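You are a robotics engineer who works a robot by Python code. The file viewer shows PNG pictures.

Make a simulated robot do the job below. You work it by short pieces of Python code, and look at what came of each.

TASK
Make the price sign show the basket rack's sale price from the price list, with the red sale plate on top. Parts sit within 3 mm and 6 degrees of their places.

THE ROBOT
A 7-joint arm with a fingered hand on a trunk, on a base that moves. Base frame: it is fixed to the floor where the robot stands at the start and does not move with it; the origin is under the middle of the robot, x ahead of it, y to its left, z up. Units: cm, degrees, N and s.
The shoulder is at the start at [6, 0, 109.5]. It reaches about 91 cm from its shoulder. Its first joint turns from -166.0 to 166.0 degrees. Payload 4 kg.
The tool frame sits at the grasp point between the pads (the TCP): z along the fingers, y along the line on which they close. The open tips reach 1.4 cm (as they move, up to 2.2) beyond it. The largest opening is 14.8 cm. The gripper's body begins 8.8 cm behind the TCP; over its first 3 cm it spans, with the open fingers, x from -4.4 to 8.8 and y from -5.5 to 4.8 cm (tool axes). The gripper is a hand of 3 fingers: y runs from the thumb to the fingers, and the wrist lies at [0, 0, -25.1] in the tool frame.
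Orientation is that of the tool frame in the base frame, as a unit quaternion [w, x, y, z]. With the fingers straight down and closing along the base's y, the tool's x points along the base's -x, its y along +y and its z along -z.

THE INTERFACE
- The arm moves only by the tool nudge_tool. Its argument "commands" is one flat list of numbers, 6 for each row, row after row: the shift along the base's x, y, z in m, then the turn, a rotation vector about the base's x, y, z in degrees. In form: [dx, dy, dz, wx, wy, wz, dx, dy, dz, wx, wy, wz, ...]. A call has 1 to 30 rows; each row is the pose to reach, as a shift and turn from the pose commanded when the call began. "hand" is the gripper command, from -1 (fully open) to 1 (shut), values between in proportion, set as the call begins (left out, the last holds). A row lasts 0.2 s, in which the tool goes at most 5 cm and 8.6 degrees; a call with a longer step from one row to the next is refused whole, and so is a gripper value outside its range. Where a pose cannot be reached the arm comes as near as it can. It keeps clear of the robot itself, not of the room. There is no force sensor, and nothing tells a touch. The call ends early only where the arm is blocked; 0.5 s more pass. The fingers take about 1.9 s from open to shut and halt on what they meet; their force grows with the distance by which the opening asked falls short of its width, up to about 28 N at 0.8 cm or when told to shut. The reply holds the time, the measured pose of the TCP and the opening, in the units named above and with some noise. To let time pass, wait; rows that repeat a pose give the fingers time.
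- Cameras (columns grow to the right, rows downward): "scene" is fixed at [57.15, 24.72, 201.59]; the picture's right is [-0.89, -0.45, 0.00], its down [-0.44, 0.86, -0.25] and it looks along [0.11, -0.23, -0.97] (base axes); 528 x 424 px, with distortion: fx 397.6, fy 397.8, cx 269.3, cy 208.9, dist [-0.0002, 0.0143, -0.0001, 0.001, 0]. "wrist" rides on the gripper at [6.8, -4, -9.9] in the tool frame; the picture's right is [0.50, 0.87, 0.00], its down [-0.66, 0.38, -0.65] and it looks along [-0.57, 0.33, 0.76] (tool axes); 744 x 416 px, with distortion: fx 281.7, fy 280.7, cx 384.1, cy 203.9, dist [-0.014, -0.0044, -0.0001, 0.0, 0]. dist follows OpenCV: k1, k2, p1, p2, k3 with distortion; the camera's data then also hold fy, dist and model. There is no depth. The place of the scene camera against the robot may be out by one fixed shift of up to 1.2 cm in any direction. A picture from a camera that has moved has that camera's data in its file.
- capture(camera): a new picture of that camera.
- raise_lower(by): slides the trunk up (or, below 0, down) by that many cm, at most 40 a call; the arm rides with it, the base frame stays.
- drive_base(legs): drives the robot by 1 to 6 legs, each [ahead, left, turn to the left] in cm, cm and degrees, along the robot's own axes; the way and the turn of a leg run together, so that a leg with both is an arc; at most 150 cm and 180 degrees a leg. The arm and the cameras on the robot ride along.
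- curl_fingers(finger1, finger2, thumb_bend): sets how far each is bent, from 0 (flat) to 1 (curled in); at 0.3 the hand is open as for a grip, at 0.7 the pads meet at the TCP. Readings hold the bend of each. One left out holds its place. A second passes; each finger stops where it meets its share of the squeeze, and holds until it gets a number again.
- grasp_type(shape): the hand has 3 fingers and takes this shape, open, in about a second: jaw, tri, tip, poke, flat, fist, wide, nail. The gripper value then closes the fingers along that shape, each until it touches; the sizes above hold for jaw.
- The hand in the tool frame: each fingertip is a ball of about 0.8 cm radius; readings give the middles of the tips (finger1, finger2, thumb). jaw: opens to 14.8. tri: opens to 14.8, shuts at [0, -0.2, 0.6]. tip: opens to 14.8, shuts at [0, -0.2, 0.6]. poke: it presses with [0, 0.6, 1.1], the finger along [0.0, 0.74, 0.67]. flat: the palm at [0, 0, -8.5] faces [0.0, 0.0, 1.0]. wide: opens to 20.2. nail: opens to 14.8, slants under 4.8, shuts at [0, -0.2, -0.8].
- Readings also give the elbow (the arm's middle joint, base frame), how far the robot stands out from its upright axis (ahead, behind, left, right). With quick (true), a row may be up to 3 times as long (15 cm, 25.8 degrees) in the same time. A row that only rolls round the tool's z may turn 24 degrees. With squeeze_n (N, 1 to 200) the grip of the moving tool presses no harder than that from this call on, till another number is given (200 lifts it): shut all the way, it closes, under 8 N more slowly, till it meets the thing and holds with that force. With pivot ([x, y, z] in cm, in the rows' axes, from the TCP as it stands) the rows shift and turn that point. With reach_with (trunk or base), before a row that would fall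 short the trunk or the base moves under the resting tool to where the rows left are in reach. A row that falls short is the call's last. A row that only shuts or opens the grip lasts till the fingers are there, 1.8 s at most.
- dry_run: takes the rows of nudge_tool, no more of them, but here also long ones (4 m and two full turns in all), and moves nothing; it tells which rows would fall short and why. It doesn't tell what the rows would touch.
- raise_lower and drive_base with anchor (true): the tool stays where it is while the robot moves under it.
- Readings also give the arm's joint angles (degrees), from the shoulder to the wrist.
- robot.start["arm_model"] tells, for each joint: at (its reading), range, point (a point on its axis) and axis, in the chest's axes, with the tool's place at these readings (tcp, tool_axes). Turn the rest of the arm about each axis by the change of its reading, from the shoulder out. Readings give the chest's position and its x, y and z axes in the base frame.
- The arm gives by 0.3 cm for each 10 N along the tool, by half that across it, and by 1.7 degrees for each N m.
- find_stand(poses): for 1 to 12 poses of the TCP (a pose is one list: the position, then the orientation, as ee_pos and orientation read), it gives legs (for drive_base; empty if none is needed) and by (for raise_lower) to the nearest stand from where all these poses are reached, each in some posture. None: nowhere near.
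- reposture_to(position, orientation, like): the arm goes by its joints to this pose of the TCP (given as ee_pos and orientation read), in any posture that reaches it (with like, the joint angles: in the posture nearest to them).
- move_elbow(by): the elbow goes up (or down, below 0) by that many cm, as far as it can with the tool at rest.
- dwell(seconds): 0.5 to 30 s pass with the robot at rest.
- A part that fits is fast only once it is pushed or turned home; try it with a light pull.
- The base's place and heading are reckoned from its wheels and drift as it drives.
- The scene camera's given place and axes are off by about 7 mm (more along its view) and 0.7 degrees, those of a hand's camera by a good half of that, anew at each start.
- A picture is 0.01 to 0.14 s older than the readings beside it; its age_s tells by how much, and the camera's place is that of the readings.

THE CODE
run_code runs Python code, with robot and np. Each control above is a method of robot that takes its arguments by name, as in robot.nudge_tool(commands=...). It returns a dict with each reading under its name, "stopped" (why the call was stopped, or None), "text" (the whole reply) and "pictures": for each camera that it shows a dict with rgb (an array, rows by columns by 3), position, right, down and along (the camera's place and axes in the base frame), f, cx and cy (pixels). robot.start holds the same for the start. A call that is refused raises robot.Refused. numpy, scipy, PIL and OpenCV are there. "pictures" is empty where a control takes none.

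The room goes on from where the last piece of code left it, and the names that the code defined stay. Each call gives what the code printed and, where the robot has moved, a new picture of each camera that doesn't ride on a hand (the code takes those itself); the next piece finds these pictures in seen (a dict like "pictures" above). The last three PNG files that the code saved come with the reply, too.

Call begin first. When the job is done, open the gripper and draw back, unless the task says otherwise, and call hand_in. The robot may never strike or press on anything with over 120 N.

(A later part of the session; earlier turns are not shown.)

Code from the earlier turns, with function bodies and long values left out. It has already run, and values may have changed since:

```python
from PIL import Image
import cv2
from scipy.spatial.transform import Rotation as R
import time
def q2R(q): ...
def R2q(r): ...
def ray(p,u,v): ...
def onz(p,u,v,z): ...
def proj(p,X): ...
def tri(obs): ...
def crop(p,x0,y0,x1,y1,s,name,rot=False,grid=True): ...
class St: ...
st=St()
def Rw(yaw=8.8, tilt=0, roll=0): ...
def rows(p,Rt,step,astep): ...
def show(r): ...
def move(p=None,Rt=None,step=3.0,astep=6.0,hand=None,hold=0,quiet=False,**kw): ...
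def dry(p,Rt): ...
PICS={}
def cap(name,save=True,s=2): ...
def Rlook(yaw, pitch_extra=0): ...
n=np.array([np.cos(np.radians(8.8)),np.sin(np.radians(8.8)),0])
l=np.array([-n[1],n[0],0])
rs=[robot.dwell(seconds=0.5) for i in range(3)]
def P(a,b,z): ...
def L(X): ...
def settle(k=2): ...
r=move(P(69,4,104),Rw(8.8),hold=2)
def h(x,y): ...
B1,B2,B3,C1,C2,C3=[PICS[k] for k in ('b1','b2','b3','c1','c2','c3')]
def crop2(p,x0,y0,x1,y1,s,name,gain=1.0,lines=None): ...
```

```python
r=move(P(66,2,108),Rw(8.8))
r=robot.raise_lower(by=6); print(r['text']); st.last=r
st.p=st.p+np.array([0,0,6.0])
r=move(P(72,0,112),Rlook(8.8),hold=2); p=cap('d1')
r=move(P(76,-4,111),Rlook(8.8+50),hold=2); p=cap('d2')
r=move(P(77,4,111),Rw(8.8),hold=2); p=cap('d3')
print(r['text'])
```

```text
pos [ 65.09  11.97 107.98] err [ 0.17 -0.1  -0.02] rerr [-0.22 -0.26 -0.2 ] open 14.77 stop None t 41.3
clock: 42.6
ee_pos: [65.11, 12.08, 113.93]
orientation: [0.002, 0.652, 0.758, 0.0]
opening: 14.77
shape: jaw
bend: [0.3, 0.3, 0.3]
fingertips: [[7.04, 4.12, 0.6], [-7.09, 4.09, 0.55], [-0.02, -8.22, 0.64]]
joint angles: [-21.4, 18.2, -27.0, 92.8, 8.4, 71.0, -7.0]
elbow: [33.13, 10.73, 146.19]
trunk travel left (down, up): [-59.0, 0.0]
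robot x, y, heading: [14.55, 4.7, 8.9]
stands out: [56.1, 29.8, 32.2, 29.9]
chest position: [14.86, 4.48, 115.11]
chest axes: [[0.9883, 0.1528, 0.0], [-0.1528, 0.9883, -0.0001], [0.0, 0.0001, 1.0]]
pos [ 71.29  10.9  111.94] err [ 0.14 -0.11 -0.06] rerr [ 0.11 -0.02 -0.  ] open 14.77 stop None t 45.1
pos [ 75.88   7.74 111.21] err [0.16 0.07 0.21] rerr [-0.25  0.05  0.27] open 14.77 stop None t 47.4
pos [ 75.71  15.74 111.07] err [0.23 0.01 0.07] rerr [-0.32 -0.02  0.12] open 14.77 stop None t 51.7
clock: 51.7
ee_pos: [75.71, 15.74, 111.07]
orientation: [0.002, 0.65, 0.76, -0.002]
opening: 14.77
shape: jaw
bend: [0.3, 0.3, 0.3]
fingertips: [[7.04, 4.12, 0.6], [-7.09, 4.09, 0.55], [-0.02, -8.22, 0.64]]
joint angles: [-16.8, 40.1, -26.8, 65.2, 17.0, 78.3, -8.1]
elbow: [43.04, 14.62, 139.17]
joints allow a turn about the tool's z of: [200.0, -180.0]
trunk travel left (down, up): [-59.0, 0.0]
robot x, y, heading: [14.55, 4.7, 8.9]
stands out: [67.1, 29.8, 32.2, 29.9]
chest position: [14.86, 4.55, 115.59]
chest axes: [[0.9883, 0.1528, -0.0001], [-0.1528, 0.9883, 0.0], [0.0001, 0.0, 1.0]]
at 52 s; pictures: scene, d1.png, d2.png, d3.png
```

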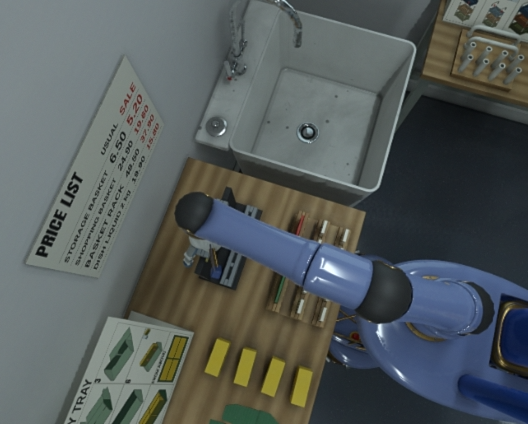

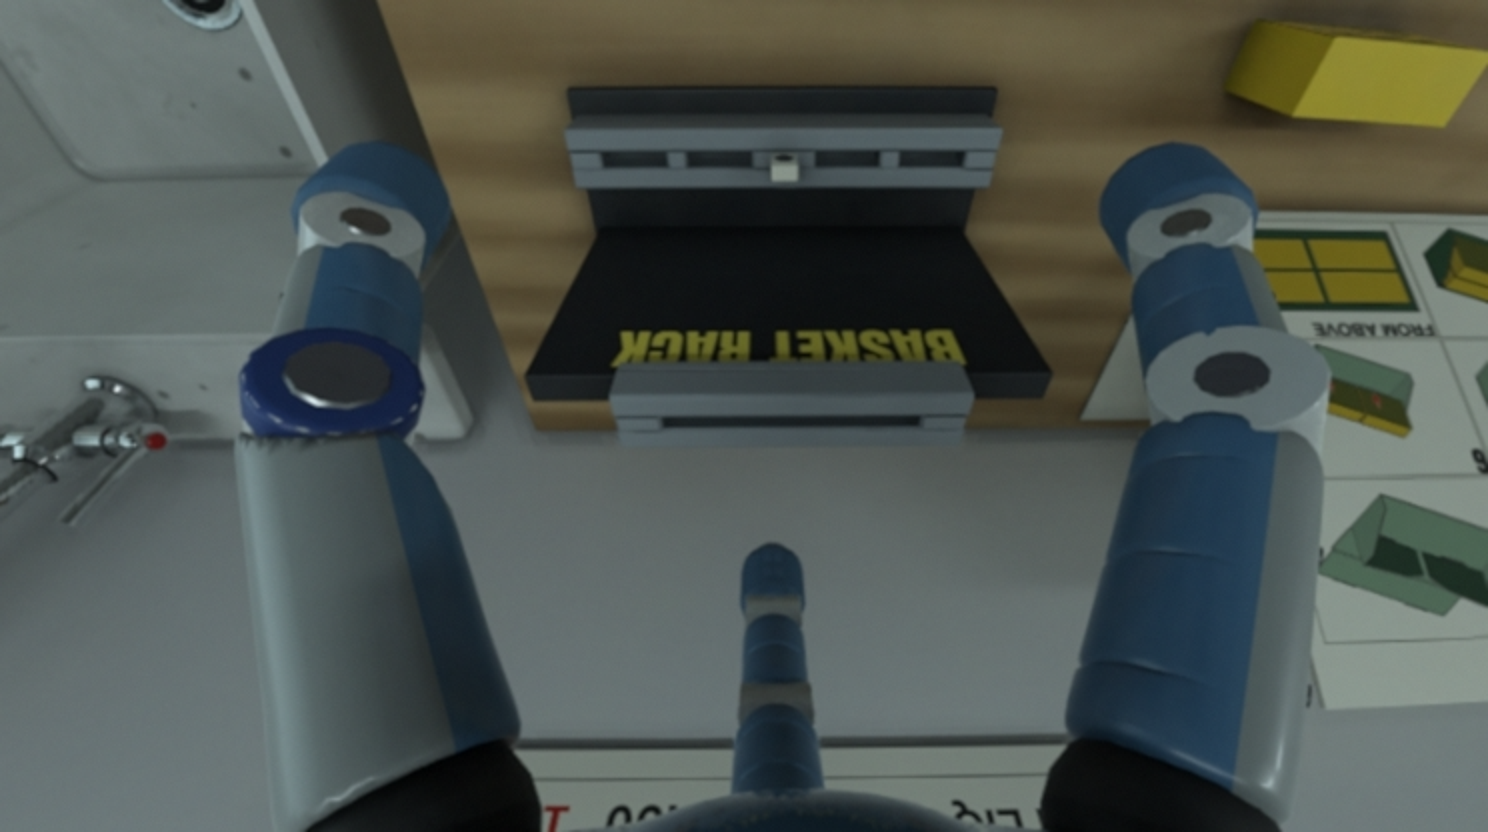

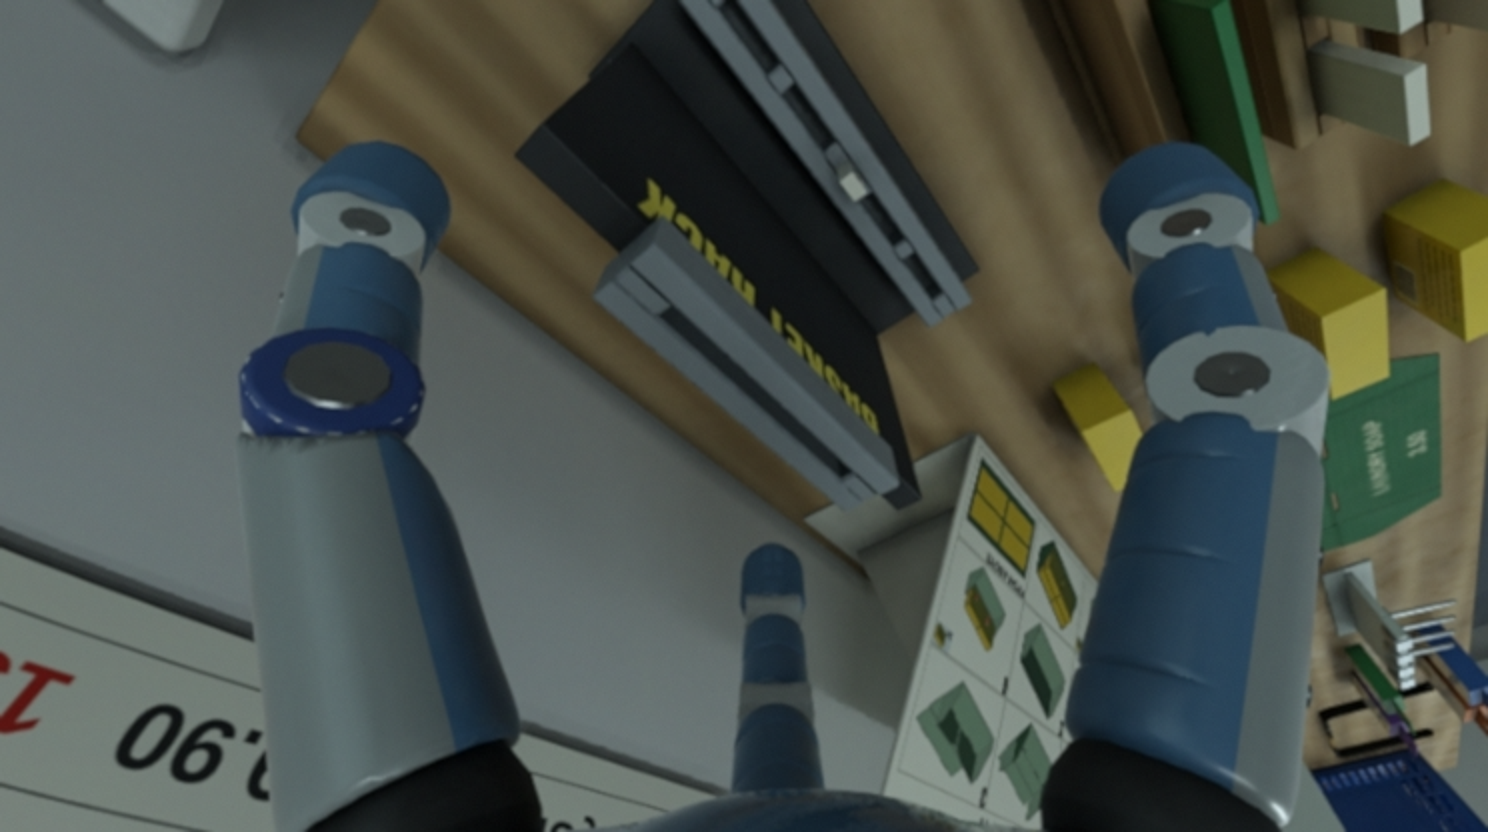

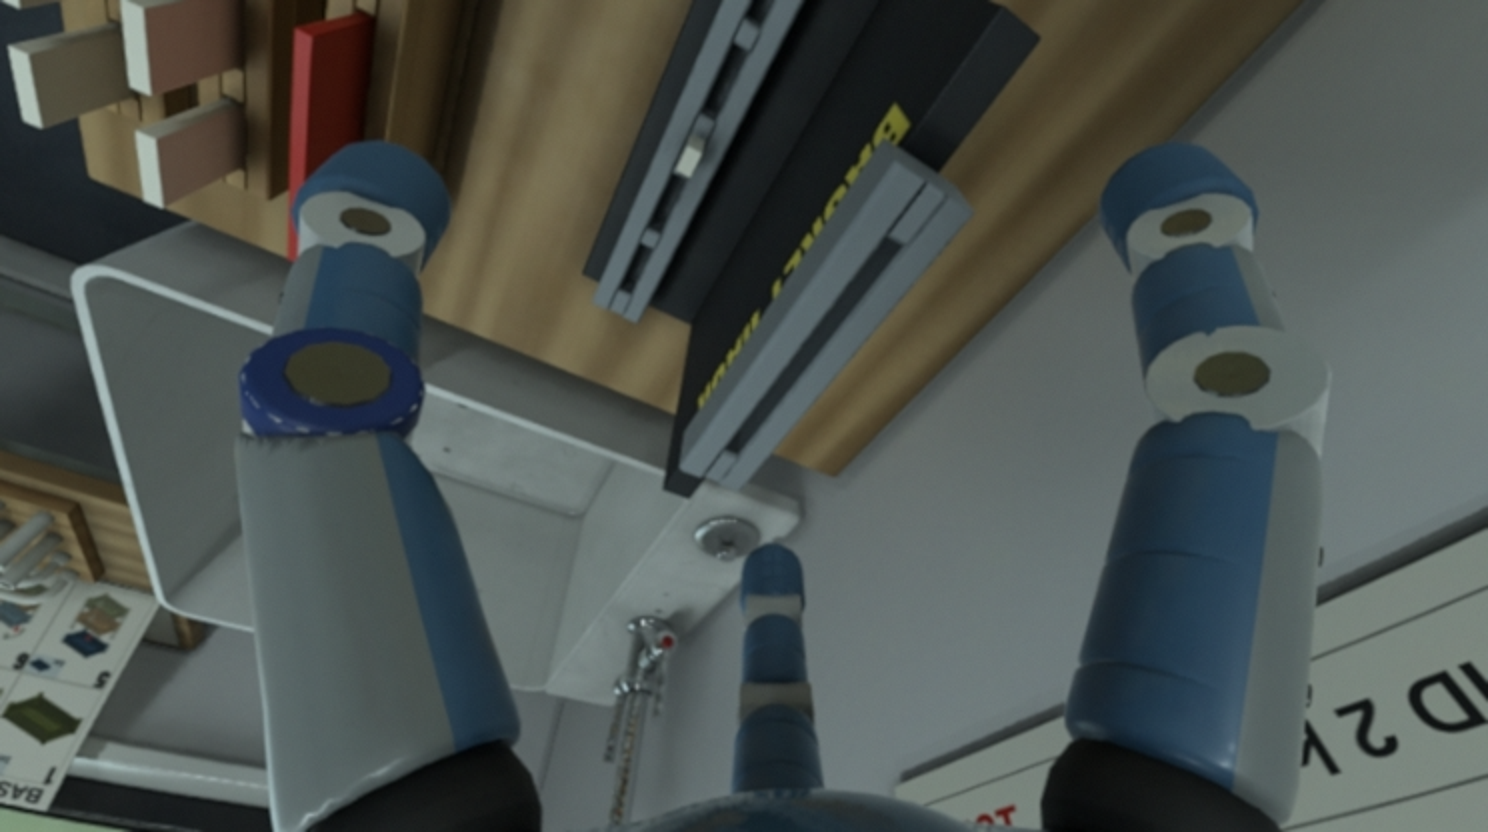

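```python
from scipy.optimize import least_squares
D1,D2,D3=[PICS[k] for k in ('d1','d2','d3')]
OBS={
'rFR':dict(c1=(254.3,68.7),c2=(276.5,149.3),c3=(348,209.3),d1=h(566,127),d3=h(593,303)),
'rFL':dict(c1=(411.5,215.3),c2=(511,149.8),c3=(489.5,1.5),d1=h(1002,128),d2=h(971,301)),
'rBR':dict(c1=(234.3,92),c2=(282.7,175.6),c3=(370.7,219),d1=h(576,188),d3=h(636,323)),
'rBL':dict(c1=(393.7,226.7),c2=(503.5,175.7),c3=(520.2,27),d1=h(989,188),d2=h(932,326)),
'hFR':dict(d1=h(610,394),d3=h(680,469),c2=h(599,653)),
'hFL':dict(d1=h(974,392),d2=h(899,485),c2=h(995,650),c1=h(689,665)),
'hBR':dict(d1=h(619,445),d2=h(594,296),d3=h(737,491)),
'hBL':dict(d1=h(964,443),d2=h(845,510),d3=h(972,211)),
'pFR':dict(d1=h(527,376),d2=h(547,124),d3=h(664,488),c2=h(509,605),b3=h(110,553)),
'pFL':dict(d1=h(1052,372),d2=h(920,496),d3=h(1002,7),c2=h(1079,604),c3=h(1347,253)),
'pBR':dict(d1=h(533,401),d2=h(515,155),d3=h(690,498),c2=h(518,624),b3=h(95,566)),
'pBL':dict(d1=h(1043,398),d2=h(898,509),d3=h(1041,39),c2=h(1070,622),c3=h(1380,283)),
'7FL':dict(b1=h(834,369),b2=h(724,318),b3=h(871,405)),
'7BL':dict(b1=h(834,385),b2=h(740,326),b3=h(857,414)),
'7BR':dict(b1=h(750,385),b2=h(698,389),b3=h(820,354)),
'redBR':dict(b1=h(541,495),b2=h(722,562),b3=h(520,232),c2=h(353,5)),
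'redBL':dict(b1=h(762,496),b2=h(830,443),b3=h(700,432),c2=h(763,5),d3=h(313,36)),
'grnBR':dict(b1=h(814,496),b2=h(862,407),b3=h(732,464),c2=h(861,5),c3=h(474,133)),
'grnBL':dict(b1=h(1036,495),b2=h(1067,187),b3=h(833,576),c2=h(1266,13),c1=h(1060,407),d2=h(1267,225)),
'tabBR':dict(b3=h(33,334),c1=h(156,286),d2=h(296,136),d3=h(836,476)),
'tabFR':dict(b1=h(294,35),b2=h(440,425),c3=h(150,285),d3=h(89,176)),
}
def camR(p): return np.stack([p['right'],p['down'],p['along']],1)
def orth(M):
    U,_,Vt=np.linalg.svd(M); return U@Vt
def corr(p,m,d=None):
    M=orth(camR(p)); pos=p['position']+M@m[:3]; M2=M@R.from_rotvec(m[3:6],degrees=True).as_matrix()
    if d is not None: pos=pos+d[:3]; M2=R.from_rotvec(d[3:],degrees=True).as_matrix()@M2
    q=dict(p); q.update(position=pos,right=M2[:,0],down=M2[:,1],along=M2[:,2]); return q
def proj(p,X):
    X=np.atleast_2d(X)-p['position']
    z=X@p['along']; x=X@p['right']/z; y=X@p['down']/z
    k1,k2,p1,p2,k3=p['dist']; r2=x*x+y*y; f=1+k1*r2+k2*r2*r2+k3*r2**3
    return np.stack([p['f']*(x*f+2*p1*x*y+p2*(r2+2*x*x))+p['cx'],p.get('fy',p['f'])*(y*f+p1*(r2+2*y*y)+2*p2*x*y)+p['cy']],1)
names=list(OBS)
X0=np.array([tri([(PICS[k],*uv) for k,uv in OBS[nm].items()])[0] for nm in names])
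def res(x):
    m=x[:6]; X=x[6:].reshape(-1,3); cs={k:corr(PICS[k],m) for k in PICS}
    o=[m[:3]/0.5*0.5,m[3:]/0.5*0.5]
    for i,nm in enumerate(names):
        for k,uv in OBS[nm].items(): o.append(proj(cs[k],X[i])[0]-uv)
    return np.concatenate(o)
x0=np.r_[np.zeros(6),X0.ravel()]
print(np.std(res(x0)))
s=least_squares(res,x0,loss='soft_l1',f_scale=0.7)
print(np.std(s.fun),s.x[:6],np.sqrt(np.diag(np.linalg.inv(s.jac.T@s.jac)))[:6]*0.5)
MNT=s.x[:6].copy()
for i,nm in enumerate(names):
    X=s.x[6:].reshape(-1,3)[i]
    print(nm,L(X),{k:np.round(proj(corr(PICS[k],MNT),X)[0]-uv,1).tolist() for k,uv in OBS[nm].items()})
```

```text
1.028330958054491
0.8011578452715391 [-0.23 -0.18 -0.21 -0.4   0.43  0.25] [0.04 0.34 0.39 0.07 0.07 0.05]
rFR [ 72.59 -11.13  88.96] {'c1': [-0.6, -0.2], 'c2': [1.3, -0.1], 'c3': [-0.2, 0.1], 'd1': [-0.1, 1.3], 'd3': [-1.3, -1.4]}
rFL [72.74 12.76 88.74] {'c1': [-0.9, -0.7], 'c2': [0.6, -0.2], 'c3': [-0.1, 0.2], 'd1': [0.7, 1.3], 'd2': [0.4, -0.3]}
rBR [ 75.72 -11.16  89.12] {'c1': [-0.6, -0.4], 'c2': [1.5, -0.3], 'c3': [-0.2, 0.7], 'd1': [0.5, 0.3], 'd3': [-0.4, -0.3]}
rBL [75.78 12.72 89.05] {'c1': [-1.0, -0.3], 'c2': [0.4, -0.2], 'c3': [-0.5, 0.1], 'd1': [0.7, 0.0], 'd2': [-0.2, 0.9]}
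hFR [ 78.82  -6.77 104.28] {'d1': [-0.3, 2.6], 'd3': [-0.4, -0.5], 'c2': [0.2, -0.2]}
hFL [ 78.72   8.16 104.25] {'d1': [0.2, 1.4], 'd2': [0.7, -1.4], 'c2': [0.3, -0.4], 'c1': [-2.1, 0.1]}
hBR [ 81.63  -6.79 104.34] {'d1': [0.8, 1.8], 'd2': [-0.2, -0.3], 'd3': [-0.6, -0.4]}
hBL [ 81.76   8.25 104.19] {'d1': [-2.2, 1.6], 'd2': [0.3, -0.0], 'd3': [-0.0, -0.6]}
pFR [ 79.58 -11.21 101.8 ] {'d1': [-0.8, 0.5], 'd2': [-2.3, -0.1], 'd3': [-0.5, -0.1], 'c2': [0.4, -1.1], 'b3': [1.1, 1.7]}
pFL [ 79.63  12.68 101.78] {'d1': [0.5, 1.5], 'd2': [0.6, 0.9], 'd3': [0.3, -0.2], 'c2': [-0.4, -1.2], 'c3': [-0.4, 0.2]}
pBR [ 81.05 -11.24 101.84] {'d1': [0.1, 0.6], 'd2': [-0.4, -0.2], 'd3': [-0.9, -0.2], 'c2': [0.5, -1.4], 'b3': [-0.1, 0.6]}
pBL [ 81.09  12.7  101.89] {'d1': [0.5, 1.5], 'd2': [-0.0, 1.0], 'd3': [-0.1, -0.7], 'c2': [-1.3, -0.4], 'c3': [-0.2, 0.2]}
7FL [52.52  2.57 94.69] {'b1': [0.2, -0.2], 'b2': [0.0, 0.3], 'b3': [-0.1, -0.0]}
7BL [53.24  2.62 94.84] {'b1': [0.3, -0.5], 'b2': [0.3, 0.7], 'b3': [0.1, -0.1]}
7BR [53.23 -1.14 94.76] {'b1': [-1.0, -1.2], 'b2': [0.9, 0.2], 'b3': [0.3, 0.6]}
redBR [ 59.59 -11.58  95.66] {'b1': [-0.4, -0.6], 'b2': [-0.6, 1.7], 'b3': [-0.5, 0.2], 'c2': [0.9, -0.2]}
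redBL [59.65 -0.58 95.65] {'b1': [-0.3, -0.8], 'b2': [0.4, 2.0], 'b3': [0.2, 0.6], 'c2': [0.0, -0.5], 'd3': [0.7, 0.0]}
grnBR [59.59  2.05 95.57] {'b1': [0.1, -1.9], 'b2': [0.8, 0.5], 'b3': [0.4, 0.8], 'c2': [-0.1, -1.7], 'c3': [0.9, 0.6]}
grnBL [59.6  13.09 95.75] {'b1': [-0.2, -0.2], 'b2': [1.4, 0.1], 'b3': [-0.0, 1.0], 'c2': [-0.3, -0.8], 'c1': [-0.8, -0.7], 'd2': [0.4, 0.3]}
tabBR [ 99.5  -21.31  84.23] {'b3': [0.4, 0.4], 'c1': [-1.3, -2.5], 'd2': [-0.0, 1.0], 'd3': [-0.2, -0.6]}
tabFR [ 41.53 -20.93  85.  ] {'b1': [-0.1, 0.1], 'b2': [-0.9, 1.2], 'c3': [0.7, -0.3], 'd3': [-0.1, -0.5]}
at 52 s; pictures: none, as the robot has not moved
```

```python
from scipy.ndimage import map_coordinates, gaussian_filter
def img(p):
    if 'g' not in p: p['g']=np.stack([gaussian_filter(p['rgb'][...,c].astype(float),0.6) for c in range(3)],-1)
    return p['g']
FM=np.zeros((416,744),np.uint8)
for poly in ([(365,135),(430,150),(458,210),(430,280),(432,400),(425,440),(475,560),(528,730),(548,832),(262,832),(228,440),(232,360),(268,320),(285,240),(286,190),(320,150)],
             [(1170,135),(1235,150),(1266,210),(1262,250),(1292,320),(1338,360),(1334,480),(1312,832),(1035,832),(1058,720),(1105,520),(1140,420),(1124,290),(1092,210),(1120,150)],
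             [(772,536),(808,555),(820,700),(832,832),(724,832),(733,560)]):
    cv2.fillPoly(FM,[np.array(poly,np.int32)//2],1)
def edge_samples(p,A,B,sign=0,rad=2.5,sp=2.0,mask=FM,trim=1.5,thr=2.0):
    a,b=proj(p,np.array([A,B])); Ln=np.linalg.norm(b-a)
    if Ln<2*trim+0.5 or Ln>3000 or (A-p['position'])@p['along']<2 or (B-p['position'])@p['along']<2: return np.zeros(0),np.zeros((0,2)),np.zeros((0,2))
    k=int(np.clip((Ln-2*trim)/sp,1,25)); t=(trim+(np.arange(k)+.5)/k*(Ln-2*trim))/Ln
    X=A+t[:,None]*(B-A); uv=proj(p,X); d=proj(p,X+1e-3*(B-A))-uv; d/=np.linalg.norm(d,axis=1)[:,None]; nn=np.stack([-d[:,1],d[:,0]],1)
    ss=np.arange(-rad-1,rad+1.01,0.25); G=img(p); T=[];U=[];N=[]
    for i in range(k):
        u,v=uv[i]
        if not(4<u<740 and 4<v<412) or (mask is not None and mask[int(v),int(u)]): continue
        pts=uv[i]+ss[:,None]*nn[i]
        pr=np.mean([np.stack([map_coordinates(G[...,c],[pts[:,1]+o*d[i,1],pts[:,0]+o*d[i,0]],order=1,mode='nearest') for c in range(3)],1) for o in (-0.7,0,0.7)],0)
        g=pr[4:]-pr[:-4]; sc=ss[2:-2]
        gm=np.linalg.norm(g,axis=1)/1.732
        if sign: gm=gm*(np.sign(g.sum(1))==sign)
        j=np.argmax(gm)
        if j<2 or j>len(gm)-3 or gm[j]<thr: continue
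        lo=max(0,j-4);hi=min(len(gm),j+5); w=np.clip(gm[lo:hi]-0.6*gm[j],0,None)
        T.append(t[i]);U.append(uv[i]+(w@sc[lo:hi])/w.sum()*nn[i]);N.append(nn[i])
    return np.array(T),np.array(U).reshape(-1,2),np.array(N).reshape(-1,2)
def rect(c,yaw,hu,hv):
    e1=np.array([np.cos(np.radians(yaw)),np.sin(np.radians(yaw)),0]);e2=np.array([-e1[1],e1[0],0])
    FR,FL,BL,BR=c-hu*e1-hv*e2,c-hu*e1+hv*e2,c+hu*e1+hv*e2,c+hu*e1-hv*e2
    return {'F':(FR,FL),'L':(FL,BL),'B':(BL,BR),'R':(BR,FR)}
PAR=dict(sa=74.2,sb=0.78,syaw=8.7,rz=89.0,rhu=1.55,rhv=11.95,c1=3.55,c2=8.35,shu=0.43,shv=1.85,sz=88.9,dz=91.0,dhu=0.4,dhv=0.7,hu=6.05,hz=104.25,hhu=1.48,hhv=7.5,thu=0.35,thv=5.55,tz=104.15,pu=6.1,pz=101.8,phu=0.75,phv=12.0,
         tw=1.82,tt=0.39,z1=92.7,z2=94.75,z3=95.65,ryaw=8.8,pw=5.5,pt=0.3)
for i in range(10):
    PAR[f'a{i}']=46.4 if i<5 else 52.9; PAR[f'b{i}']=0.74+5.6*(2-i%5)
PAR.update(aR=59.35,bR=-6.08,aG=59.35,bG=7.57)
def SG(Q,u,v,z):
    e1=np.array([np.cos(np.radians(Q['syaw'])),np.sin(np.radians(Q['syaw'])),0]);e2=np.array([-e1[1],e1[0],0])
    return P(Q['sa'],Q['sb'],z)+u*e1+v*e2
def model(Q):
    M={}; y=Q['syaw']
    def add(nm,rr,sg=0):
        for k,v in rr.items(): M[nm+'.'+k]=(v[0],v[1],sg)
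    add('rail',rect(SG(Q,0,0,Q['rz']),y,Q['rhu'],Q['rhv']),1)
    for i,v in enumerate((Q['c2'],Q['c1'],-Q['c1'],-Q['c2'])): add(f'slot{i}',rect(SG(Q,0,v,Q['sz']),y,Q['shu'],Q['shv']),-1)
    add('dot',rect(SG(Q,0,0,Q['dz']),y,Q['dhu'],Q['dhv']),1)
    add('hold',rect(SG(Q,Q['hu'],0,Q['hz']),y,Q['hhu'],Q['hhv']),0)
    add('tslot',rect(SG(Q,Q['hu'],0,Q['tz']),y,Q['thu'],Q['thv']),-1)
    pr=rect(SG(Q,Q['pu'],0,Q['pz']),y,Q['phu'],Q['phv']); add('panel',{k:pr[k] for k in 'LR'},0)
    for i in range(10): add(f't{i}',rect(P(Q[f'a{i}'],Q[f'b{i}'],Q['z1'] if i<5 else Q['z2']),Q['ryaw'],Q['tt'],Q['tw']),1)
    for k in 'RG': add('pl'+k,rect(P(Q['a'+k],Q['b'+k],Q['z3']),Q['ryaw'],Q['pt'],Q['pw']),0)
    return M
def overlay(p,M,box,s,name,gain=1.5,extra=[]):
    ls=[]
    for k,(A,B,_) in M.items():
        X=A+np.linspace(0,1,8)[:,None]*(B-A)
        if ((X-p['position'])@p['along']).min()>2:
            uv=proj(p,X)
            if np.abs(uv).max()<2000: ls.append((uv,(255,0,255)))
    crop2(p,*box,s,name,gain,ls+extra)
M=model(PAR)
# polarity check: which side is inside
pp=corr(B1,MNT); A,B,_=M['t7.F']; a,b=proj(pp,np.array([A,B])); d=(b-a); print(np.array([-d[1],d[0]])@(proj(pp,P(PAR['a7'],PAR['b7'],PAR['z2']))[0]-a))
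overlay(corr(B1,MNT),M,(200,50,580,300),4,'z1.png'); overlay(corr(D3,MNT),M,(0,0,540,280),3,'z2.png');overlay(corr(C2,MNT),M,(240,100,560,350),4,'z3.png')
```

```text
153.65433723996443
at 52 s; pictures: z1.png, z2.png, z3.png
```

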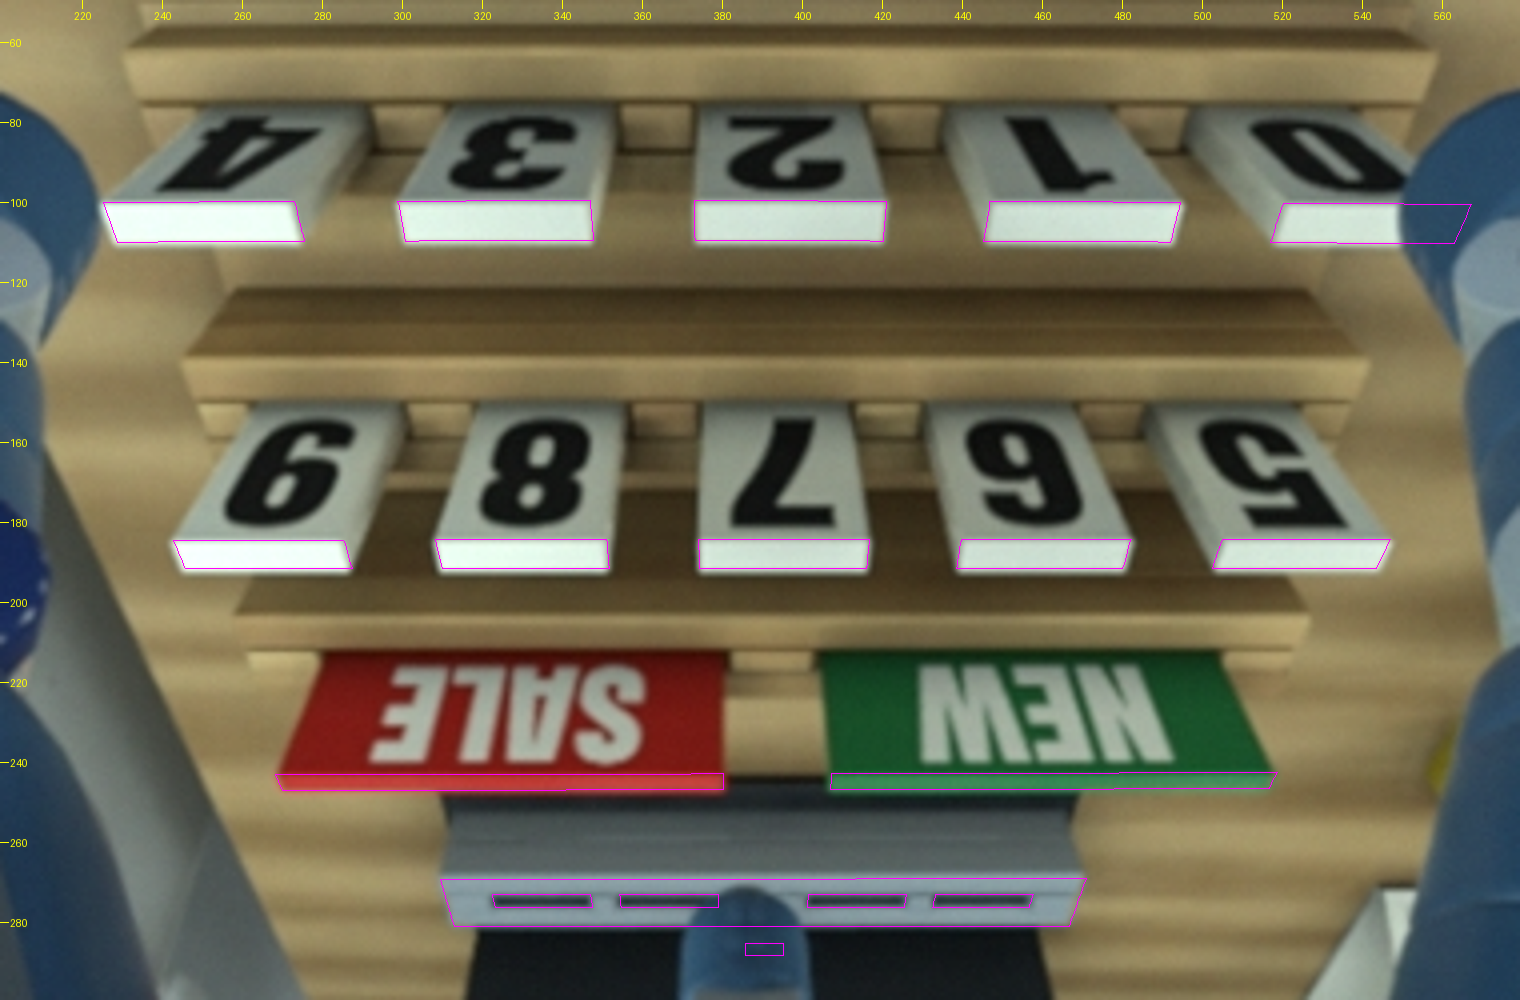

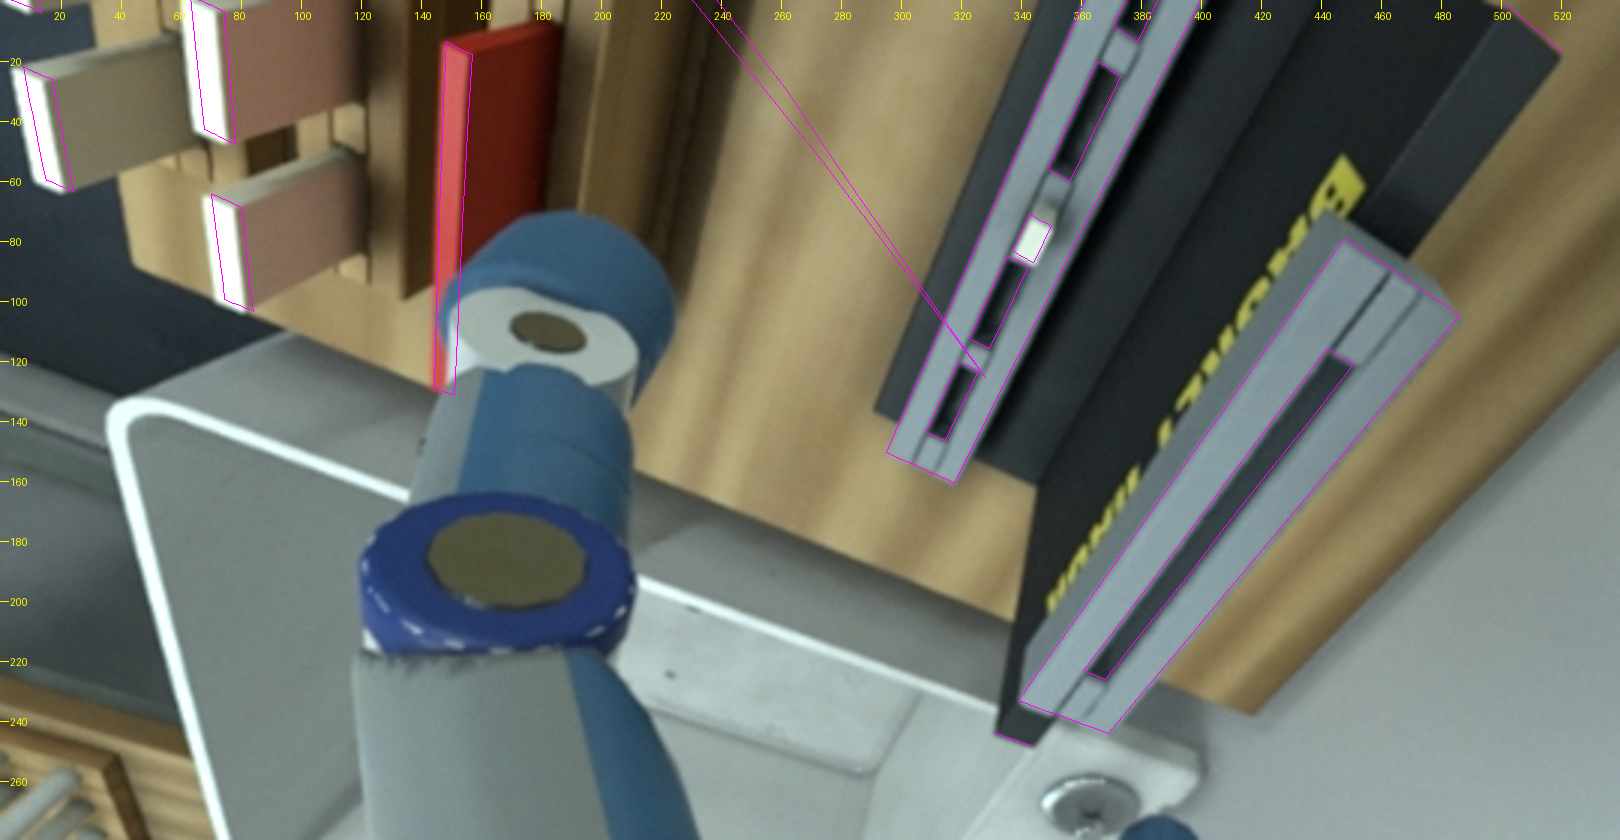

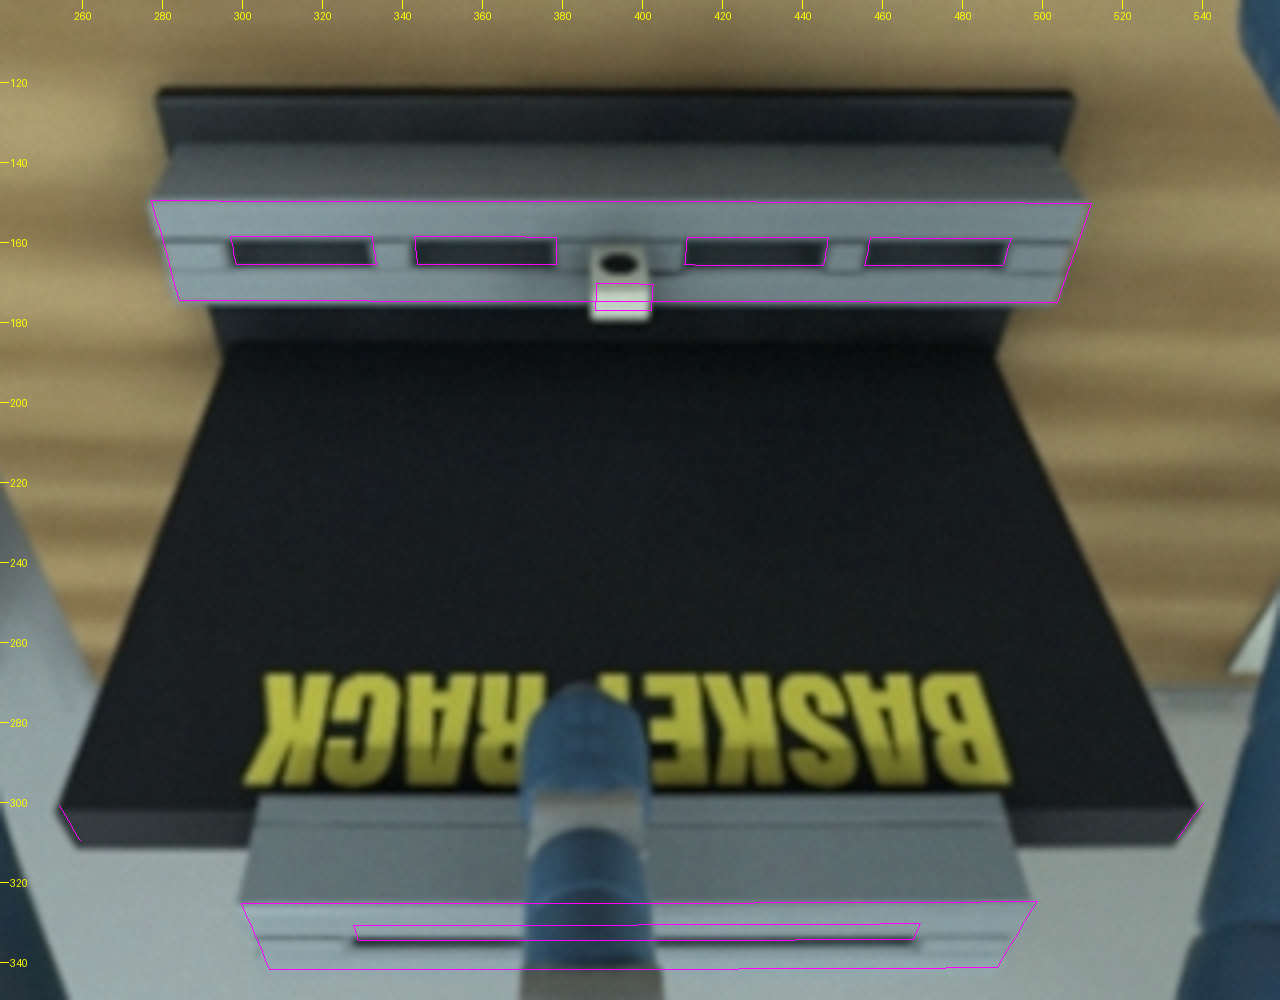

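```python
def infov(p,A,B):
    for X in (A,B):
        d=X-p['position']; z=d@p['along']
        if z<2 or abs(d@p['right']/z)>1.9 or abs(d@p['down']/z)>1.3: return False
    return True
def gather(p,M,rad,mask=FM,skip=()):
    out=[]
    for k,(A,B,sg) in M.items():
        if k.startswith(skip) or not infov(p,A,B): continue
        t,u,nn=edge_samples(p,A,B,sg,rad,mask=mask,sp=3.0)
        if len(t): out.append((k,t,u,nn))
    return out
def eres(p,M,obs):
    if not obs: return np.zeros(0)
    X=np.concatenate([M[k][0]+t[:,None]*(M[k][1]-M[k][0]) for k,t,u,nn in obs])
    return ((proj(p,X)-np.concatenate([o[2] for o in obs]))*np.concatenate([o[3] for o in obs])).sum(1)
VIEWS=['b1','b2','b3','c1','c2','c3','d1','d2','d3']
DEL={k:np.zeros(6) for k in VIEWS}
def fitall(views,rad,sp=0.04,sr=0.08):
    global MNT,PAR
    keys=list(PAR); M=model(PAR)
    ob={k:gather(corr(PICS[k],MNT,DEL[k]),M,rad) for k in views}
    x0=np.r_[MNT,[PAR[k] for k in keys],np.concatenate([DEL[k] for k in views])]; nk=len(keys)
    def res(x):
        Q=dict(zip(keys,x[6:6+nk])); M=model(Q); D=x[6+nk:].reshape(-1,6)
        o=[eres(corr(PICS[k],x[:6],D[i]),M,ob[k])/0.6 for i,k in enumerate(views)]
        return np.concatenate(o+[x[:3]/0.3,x[3:6]/0.4,(x[6:6+nk]-x0[6:6+nk])/1.0,(D[:,:3]/sp).ravel(),(D[:,3:]/sr).ravel()])
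    ne=sum(len(o[1]) for k in views for o in ob[k])
    def rob(x):
        r=res(x); e=r[:ne]; r[:ne]=np.sign(e)*np.sqrt(np.log1p(e*e)); return r
    s=least_squares(rob,x0,max_nfev=15)
    MNT=s.x[:6].copy(); PAR=dict(zip(keys,s.x[6:6+nk]))
    for i,k in enumerate(views): DEL[k]=s.x[6+nk:].reshape(-1,6)[i].copy()
    print('n',ne,'med abs px',np.median(np.abs(res(s.x)[:ne]))*0.6,'mnt',MNT)
    return s
t0=time.time()
s=fitall(VIEWS,3.0); s=fitall(VIEWS,2.0)
print(time.time()-t0)
print({k:round(float(v),2) for k,v in PAR.items()})
for k in VIEWS: print(k,DEL[k])
```

```text
n 3105 med abs px 0.1843927876981932 mnt [-0.22 -0.21 -0.2  -0.41  0.45  0.18]
n 3399 med abs px 0.16901642462085598 mnt [-0.23 -0.2  -0.2  -0.4   0.46  0.18]
37.40793967247009
{'sa': 74.27, 'sb': 0.75, 'syaw': 8.81, 'rz': 88.75, 'rhu': 1.63, 'rhv': 12.03, 'c1': 3.62, 'c2': 8.42, 'shu': 0.46, 'shv': 1.86, 'sz': 88.74, 'dz': 91.07, 'dhu': 0.44, 'dhv': 0.73, 'hu': 6.0, 'hz': 104.15, 'hhu': 1.52, 'hhv': 7.5, 'thu': 0.34, 'thv': 5.58, 'tz': 104.17, 'pu': 6.07, 'pz': 101.78, 'phu': 0.76, 'phv': 12.01, 'tw': 1.82, 'tt': 0.41, 'z1': 92.89, 'z2': 94.87, 'z3': 95.67, 'ryaw': 8.8, 'pw': 5.49, 'pt': 0.3, 'a0': 46.31, 'b0': 11.93, 'a1': 46.31, 'b1': 6.33, 'a2': 46.32, 'b2': 0.74, 'a3': 46.32, 'b3': -4.84, 'a4': 46.31, 'b4': -10.45, 'a5': 52.79, 'b5': 11.93, 'a6': 52.79, 'b6': 6.33, 'a7': 52.8, 'b7': 0.75, 'a8': 52.8, 'b8': -4.85, 'a9': 52.8, 'b9': -10.44, 'aR': 59.29, 'bR': -6.04, 'aG': 59.29, 'bG': 7.54}
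b1 [-0.01 -0.01 -0.01  0.03  0.04 -0.04]
b2 [ 0.01  0.    0.1  -0.14  0.05  0.06]
b3 [-0.02  0.04  0.01  0.07  0.01  0.01]
c1 [ 0.02 -0.08 -0.04 -0.15 -0.04 -0.06]
c2 [-0.    0.02 -0.04  0.02  0.1   0.  ]
c3 [ 0.   -0.02 -0.04 -0.01 -0.02  0.07]
d1 [ 0.03  0.03  0.06  0.08 -0.04 -0.03]
d2 [-0.   -0.   -0.01  0.04 -0.03  0.03]
d3 [-0.04  0.01 -0.03  0.04 -0.05 -0.04]
at 52 s; pictures: none, as the robot has not moved
```

```python
r=move(P(62,0,112),Rlook(8.8,25),hold=2)
r=move(P(62,0,102),Rlook(8.8,30),hold=3); cap('e1')
r=move(P(62,0,110),Rlook(8.8,0))
r=move(P(58,3,108),Rw(8.8,0,-20),hold=3); cap('e2',save=False)
r=move(P(58,3,108),Rw(8.8,20,20),hold=3); cap('e3',save=False)
r=move(P(55,5,110),Rw(8.8,9),hold=1)
for hv in (0,0.4,0.6,0.7,0.8,1.0):
    r=move(hand=hv,hold=3,quiet=True); print(hv,r['opening'],r['bend'],r['fingertips'])
    if hv in (0.6,1.0): cap(f'f{hv}')
r=move(hand=0.5,hold=3)
dry(P(46.7,11.93,92.2),Rw(8.8,9)); dry(P(46.7,-4.85,92.2),Rw(8.8,9)); dry(P(80.7,0.75,110),Rw(8.8,0))
```

```text
pos [ 61.35   9.42 112.02] err [ 0.08 -0.07  0.02] rerr [-0.03 -0.23  0.04] open 14.77 stop None t 54.6
pos [ 61.44   9.31 101.99] err [ 0.17 -0.18 -0.01] rerr [-0.15 -0.07  0.05] open 14.77 stop None t 56.2
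pos [ 61.5    9.42 110.03] err [ 0.23 -0.07  0.03] rerr [-0.27 -0.18 -0.23] open 14.77 stop None t 57.9
pos [ 57.04  11.87 108.02] err [0.18 0.03 0.02] rerr [-0.25 -0.1   0.11] open 14.77 stop None t 60.7
pos [ 56.98  11.82 108.1 ] err [ 0.12 -0.02  0.1 ] rerr [-0.18 -0.03 -0.17] open 14.77 stop None t 63.0
pos [ 53.84  13.27 109.99] err [ 0.25 -0.09 -0.01] rerr [-0.2  -0.13  0.06] open 14.77 stop None t 64.3
0 7.25 [0.5, 0.5, 0.5] [[3.83, 2.2, 0.54], [-3.85, 2.18, 0.63], [-0.07, -4.44, 0.57]]
0.4 4.36 [0.58, 0.58, 0.58] [[2.65, 1.43, 0.67], [-2.64, 1.51, 0.59], [0.0, -2.97, 0.55]]
0.6 2.98 [0.63, 0.63, 0.62] [[1.92, 1.11, 0.54], [-1.82, 1.14, 0.57], [-0.03, -2.28, 0.63]]
0.7 2.18 [0.64, 0.64, 0.64] [[1.65, 0.9, 0.6], [-1.62, 0.92, 0.54], [0.02, -1.96, 0.61]]
0.8 1.35 [0.66, 0.66, 0.66] [[1.26, 0.64, 0.62], [-1.28, 0.68, 0.53], [0.06, -1.51, 0.6]]
1.0 0.02 [0.71, 0.71, 0.7] [[0.54, 0.31, 0.65], [-0.47, 0.3, 0.6], [-0.06, -0.53, 0.58]]
pos [ 53.82  13.26 109.99] err [ 0.23 -0.1  -0.01] rerr [-0.12 -0.04  0.06] open 3.66 stop None t 75.8
would fall short: row 1 (row 1: joint 4 at its end (1 is at the shoulder); short by 5.2 cm and 0.0 degrees; the last pose is in reach with the trunk moved by -10.0 cm; with reach_with the robot looks for a place from which the rows are in reach)
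fingertips at the last pose, as now bent (base frame): [[45.5, 21.4, 91.9], [46.2, 16.9, 91.9], [41.9, 18.6, 91.3]]
would fall short: row 1 (row 1: joint 4 at its end (1 is at the shoulder); short by 7.4 cm and 0.0 degrees; the last pose is in reach with the trunk moved by -15.0 cm; with reach_with the robot looks for a place from which the rows are in reach)
fingertips at the last pose, as now bent (base frame): [[48.0, 4.9, 91.9], [48.7, 0.3, 91.9], [44.5, 2.0, 91.3]]
every row is in reach
fingertips at the last pose, as now bent (base frame): [[80.7, 15.6, 109.5], [81.4, 11.0, 109.5], [77.1, 12.7, 109.5]]
at 76 s; pictures: scene, e1.png, f0.6.png, f1.0.png
```

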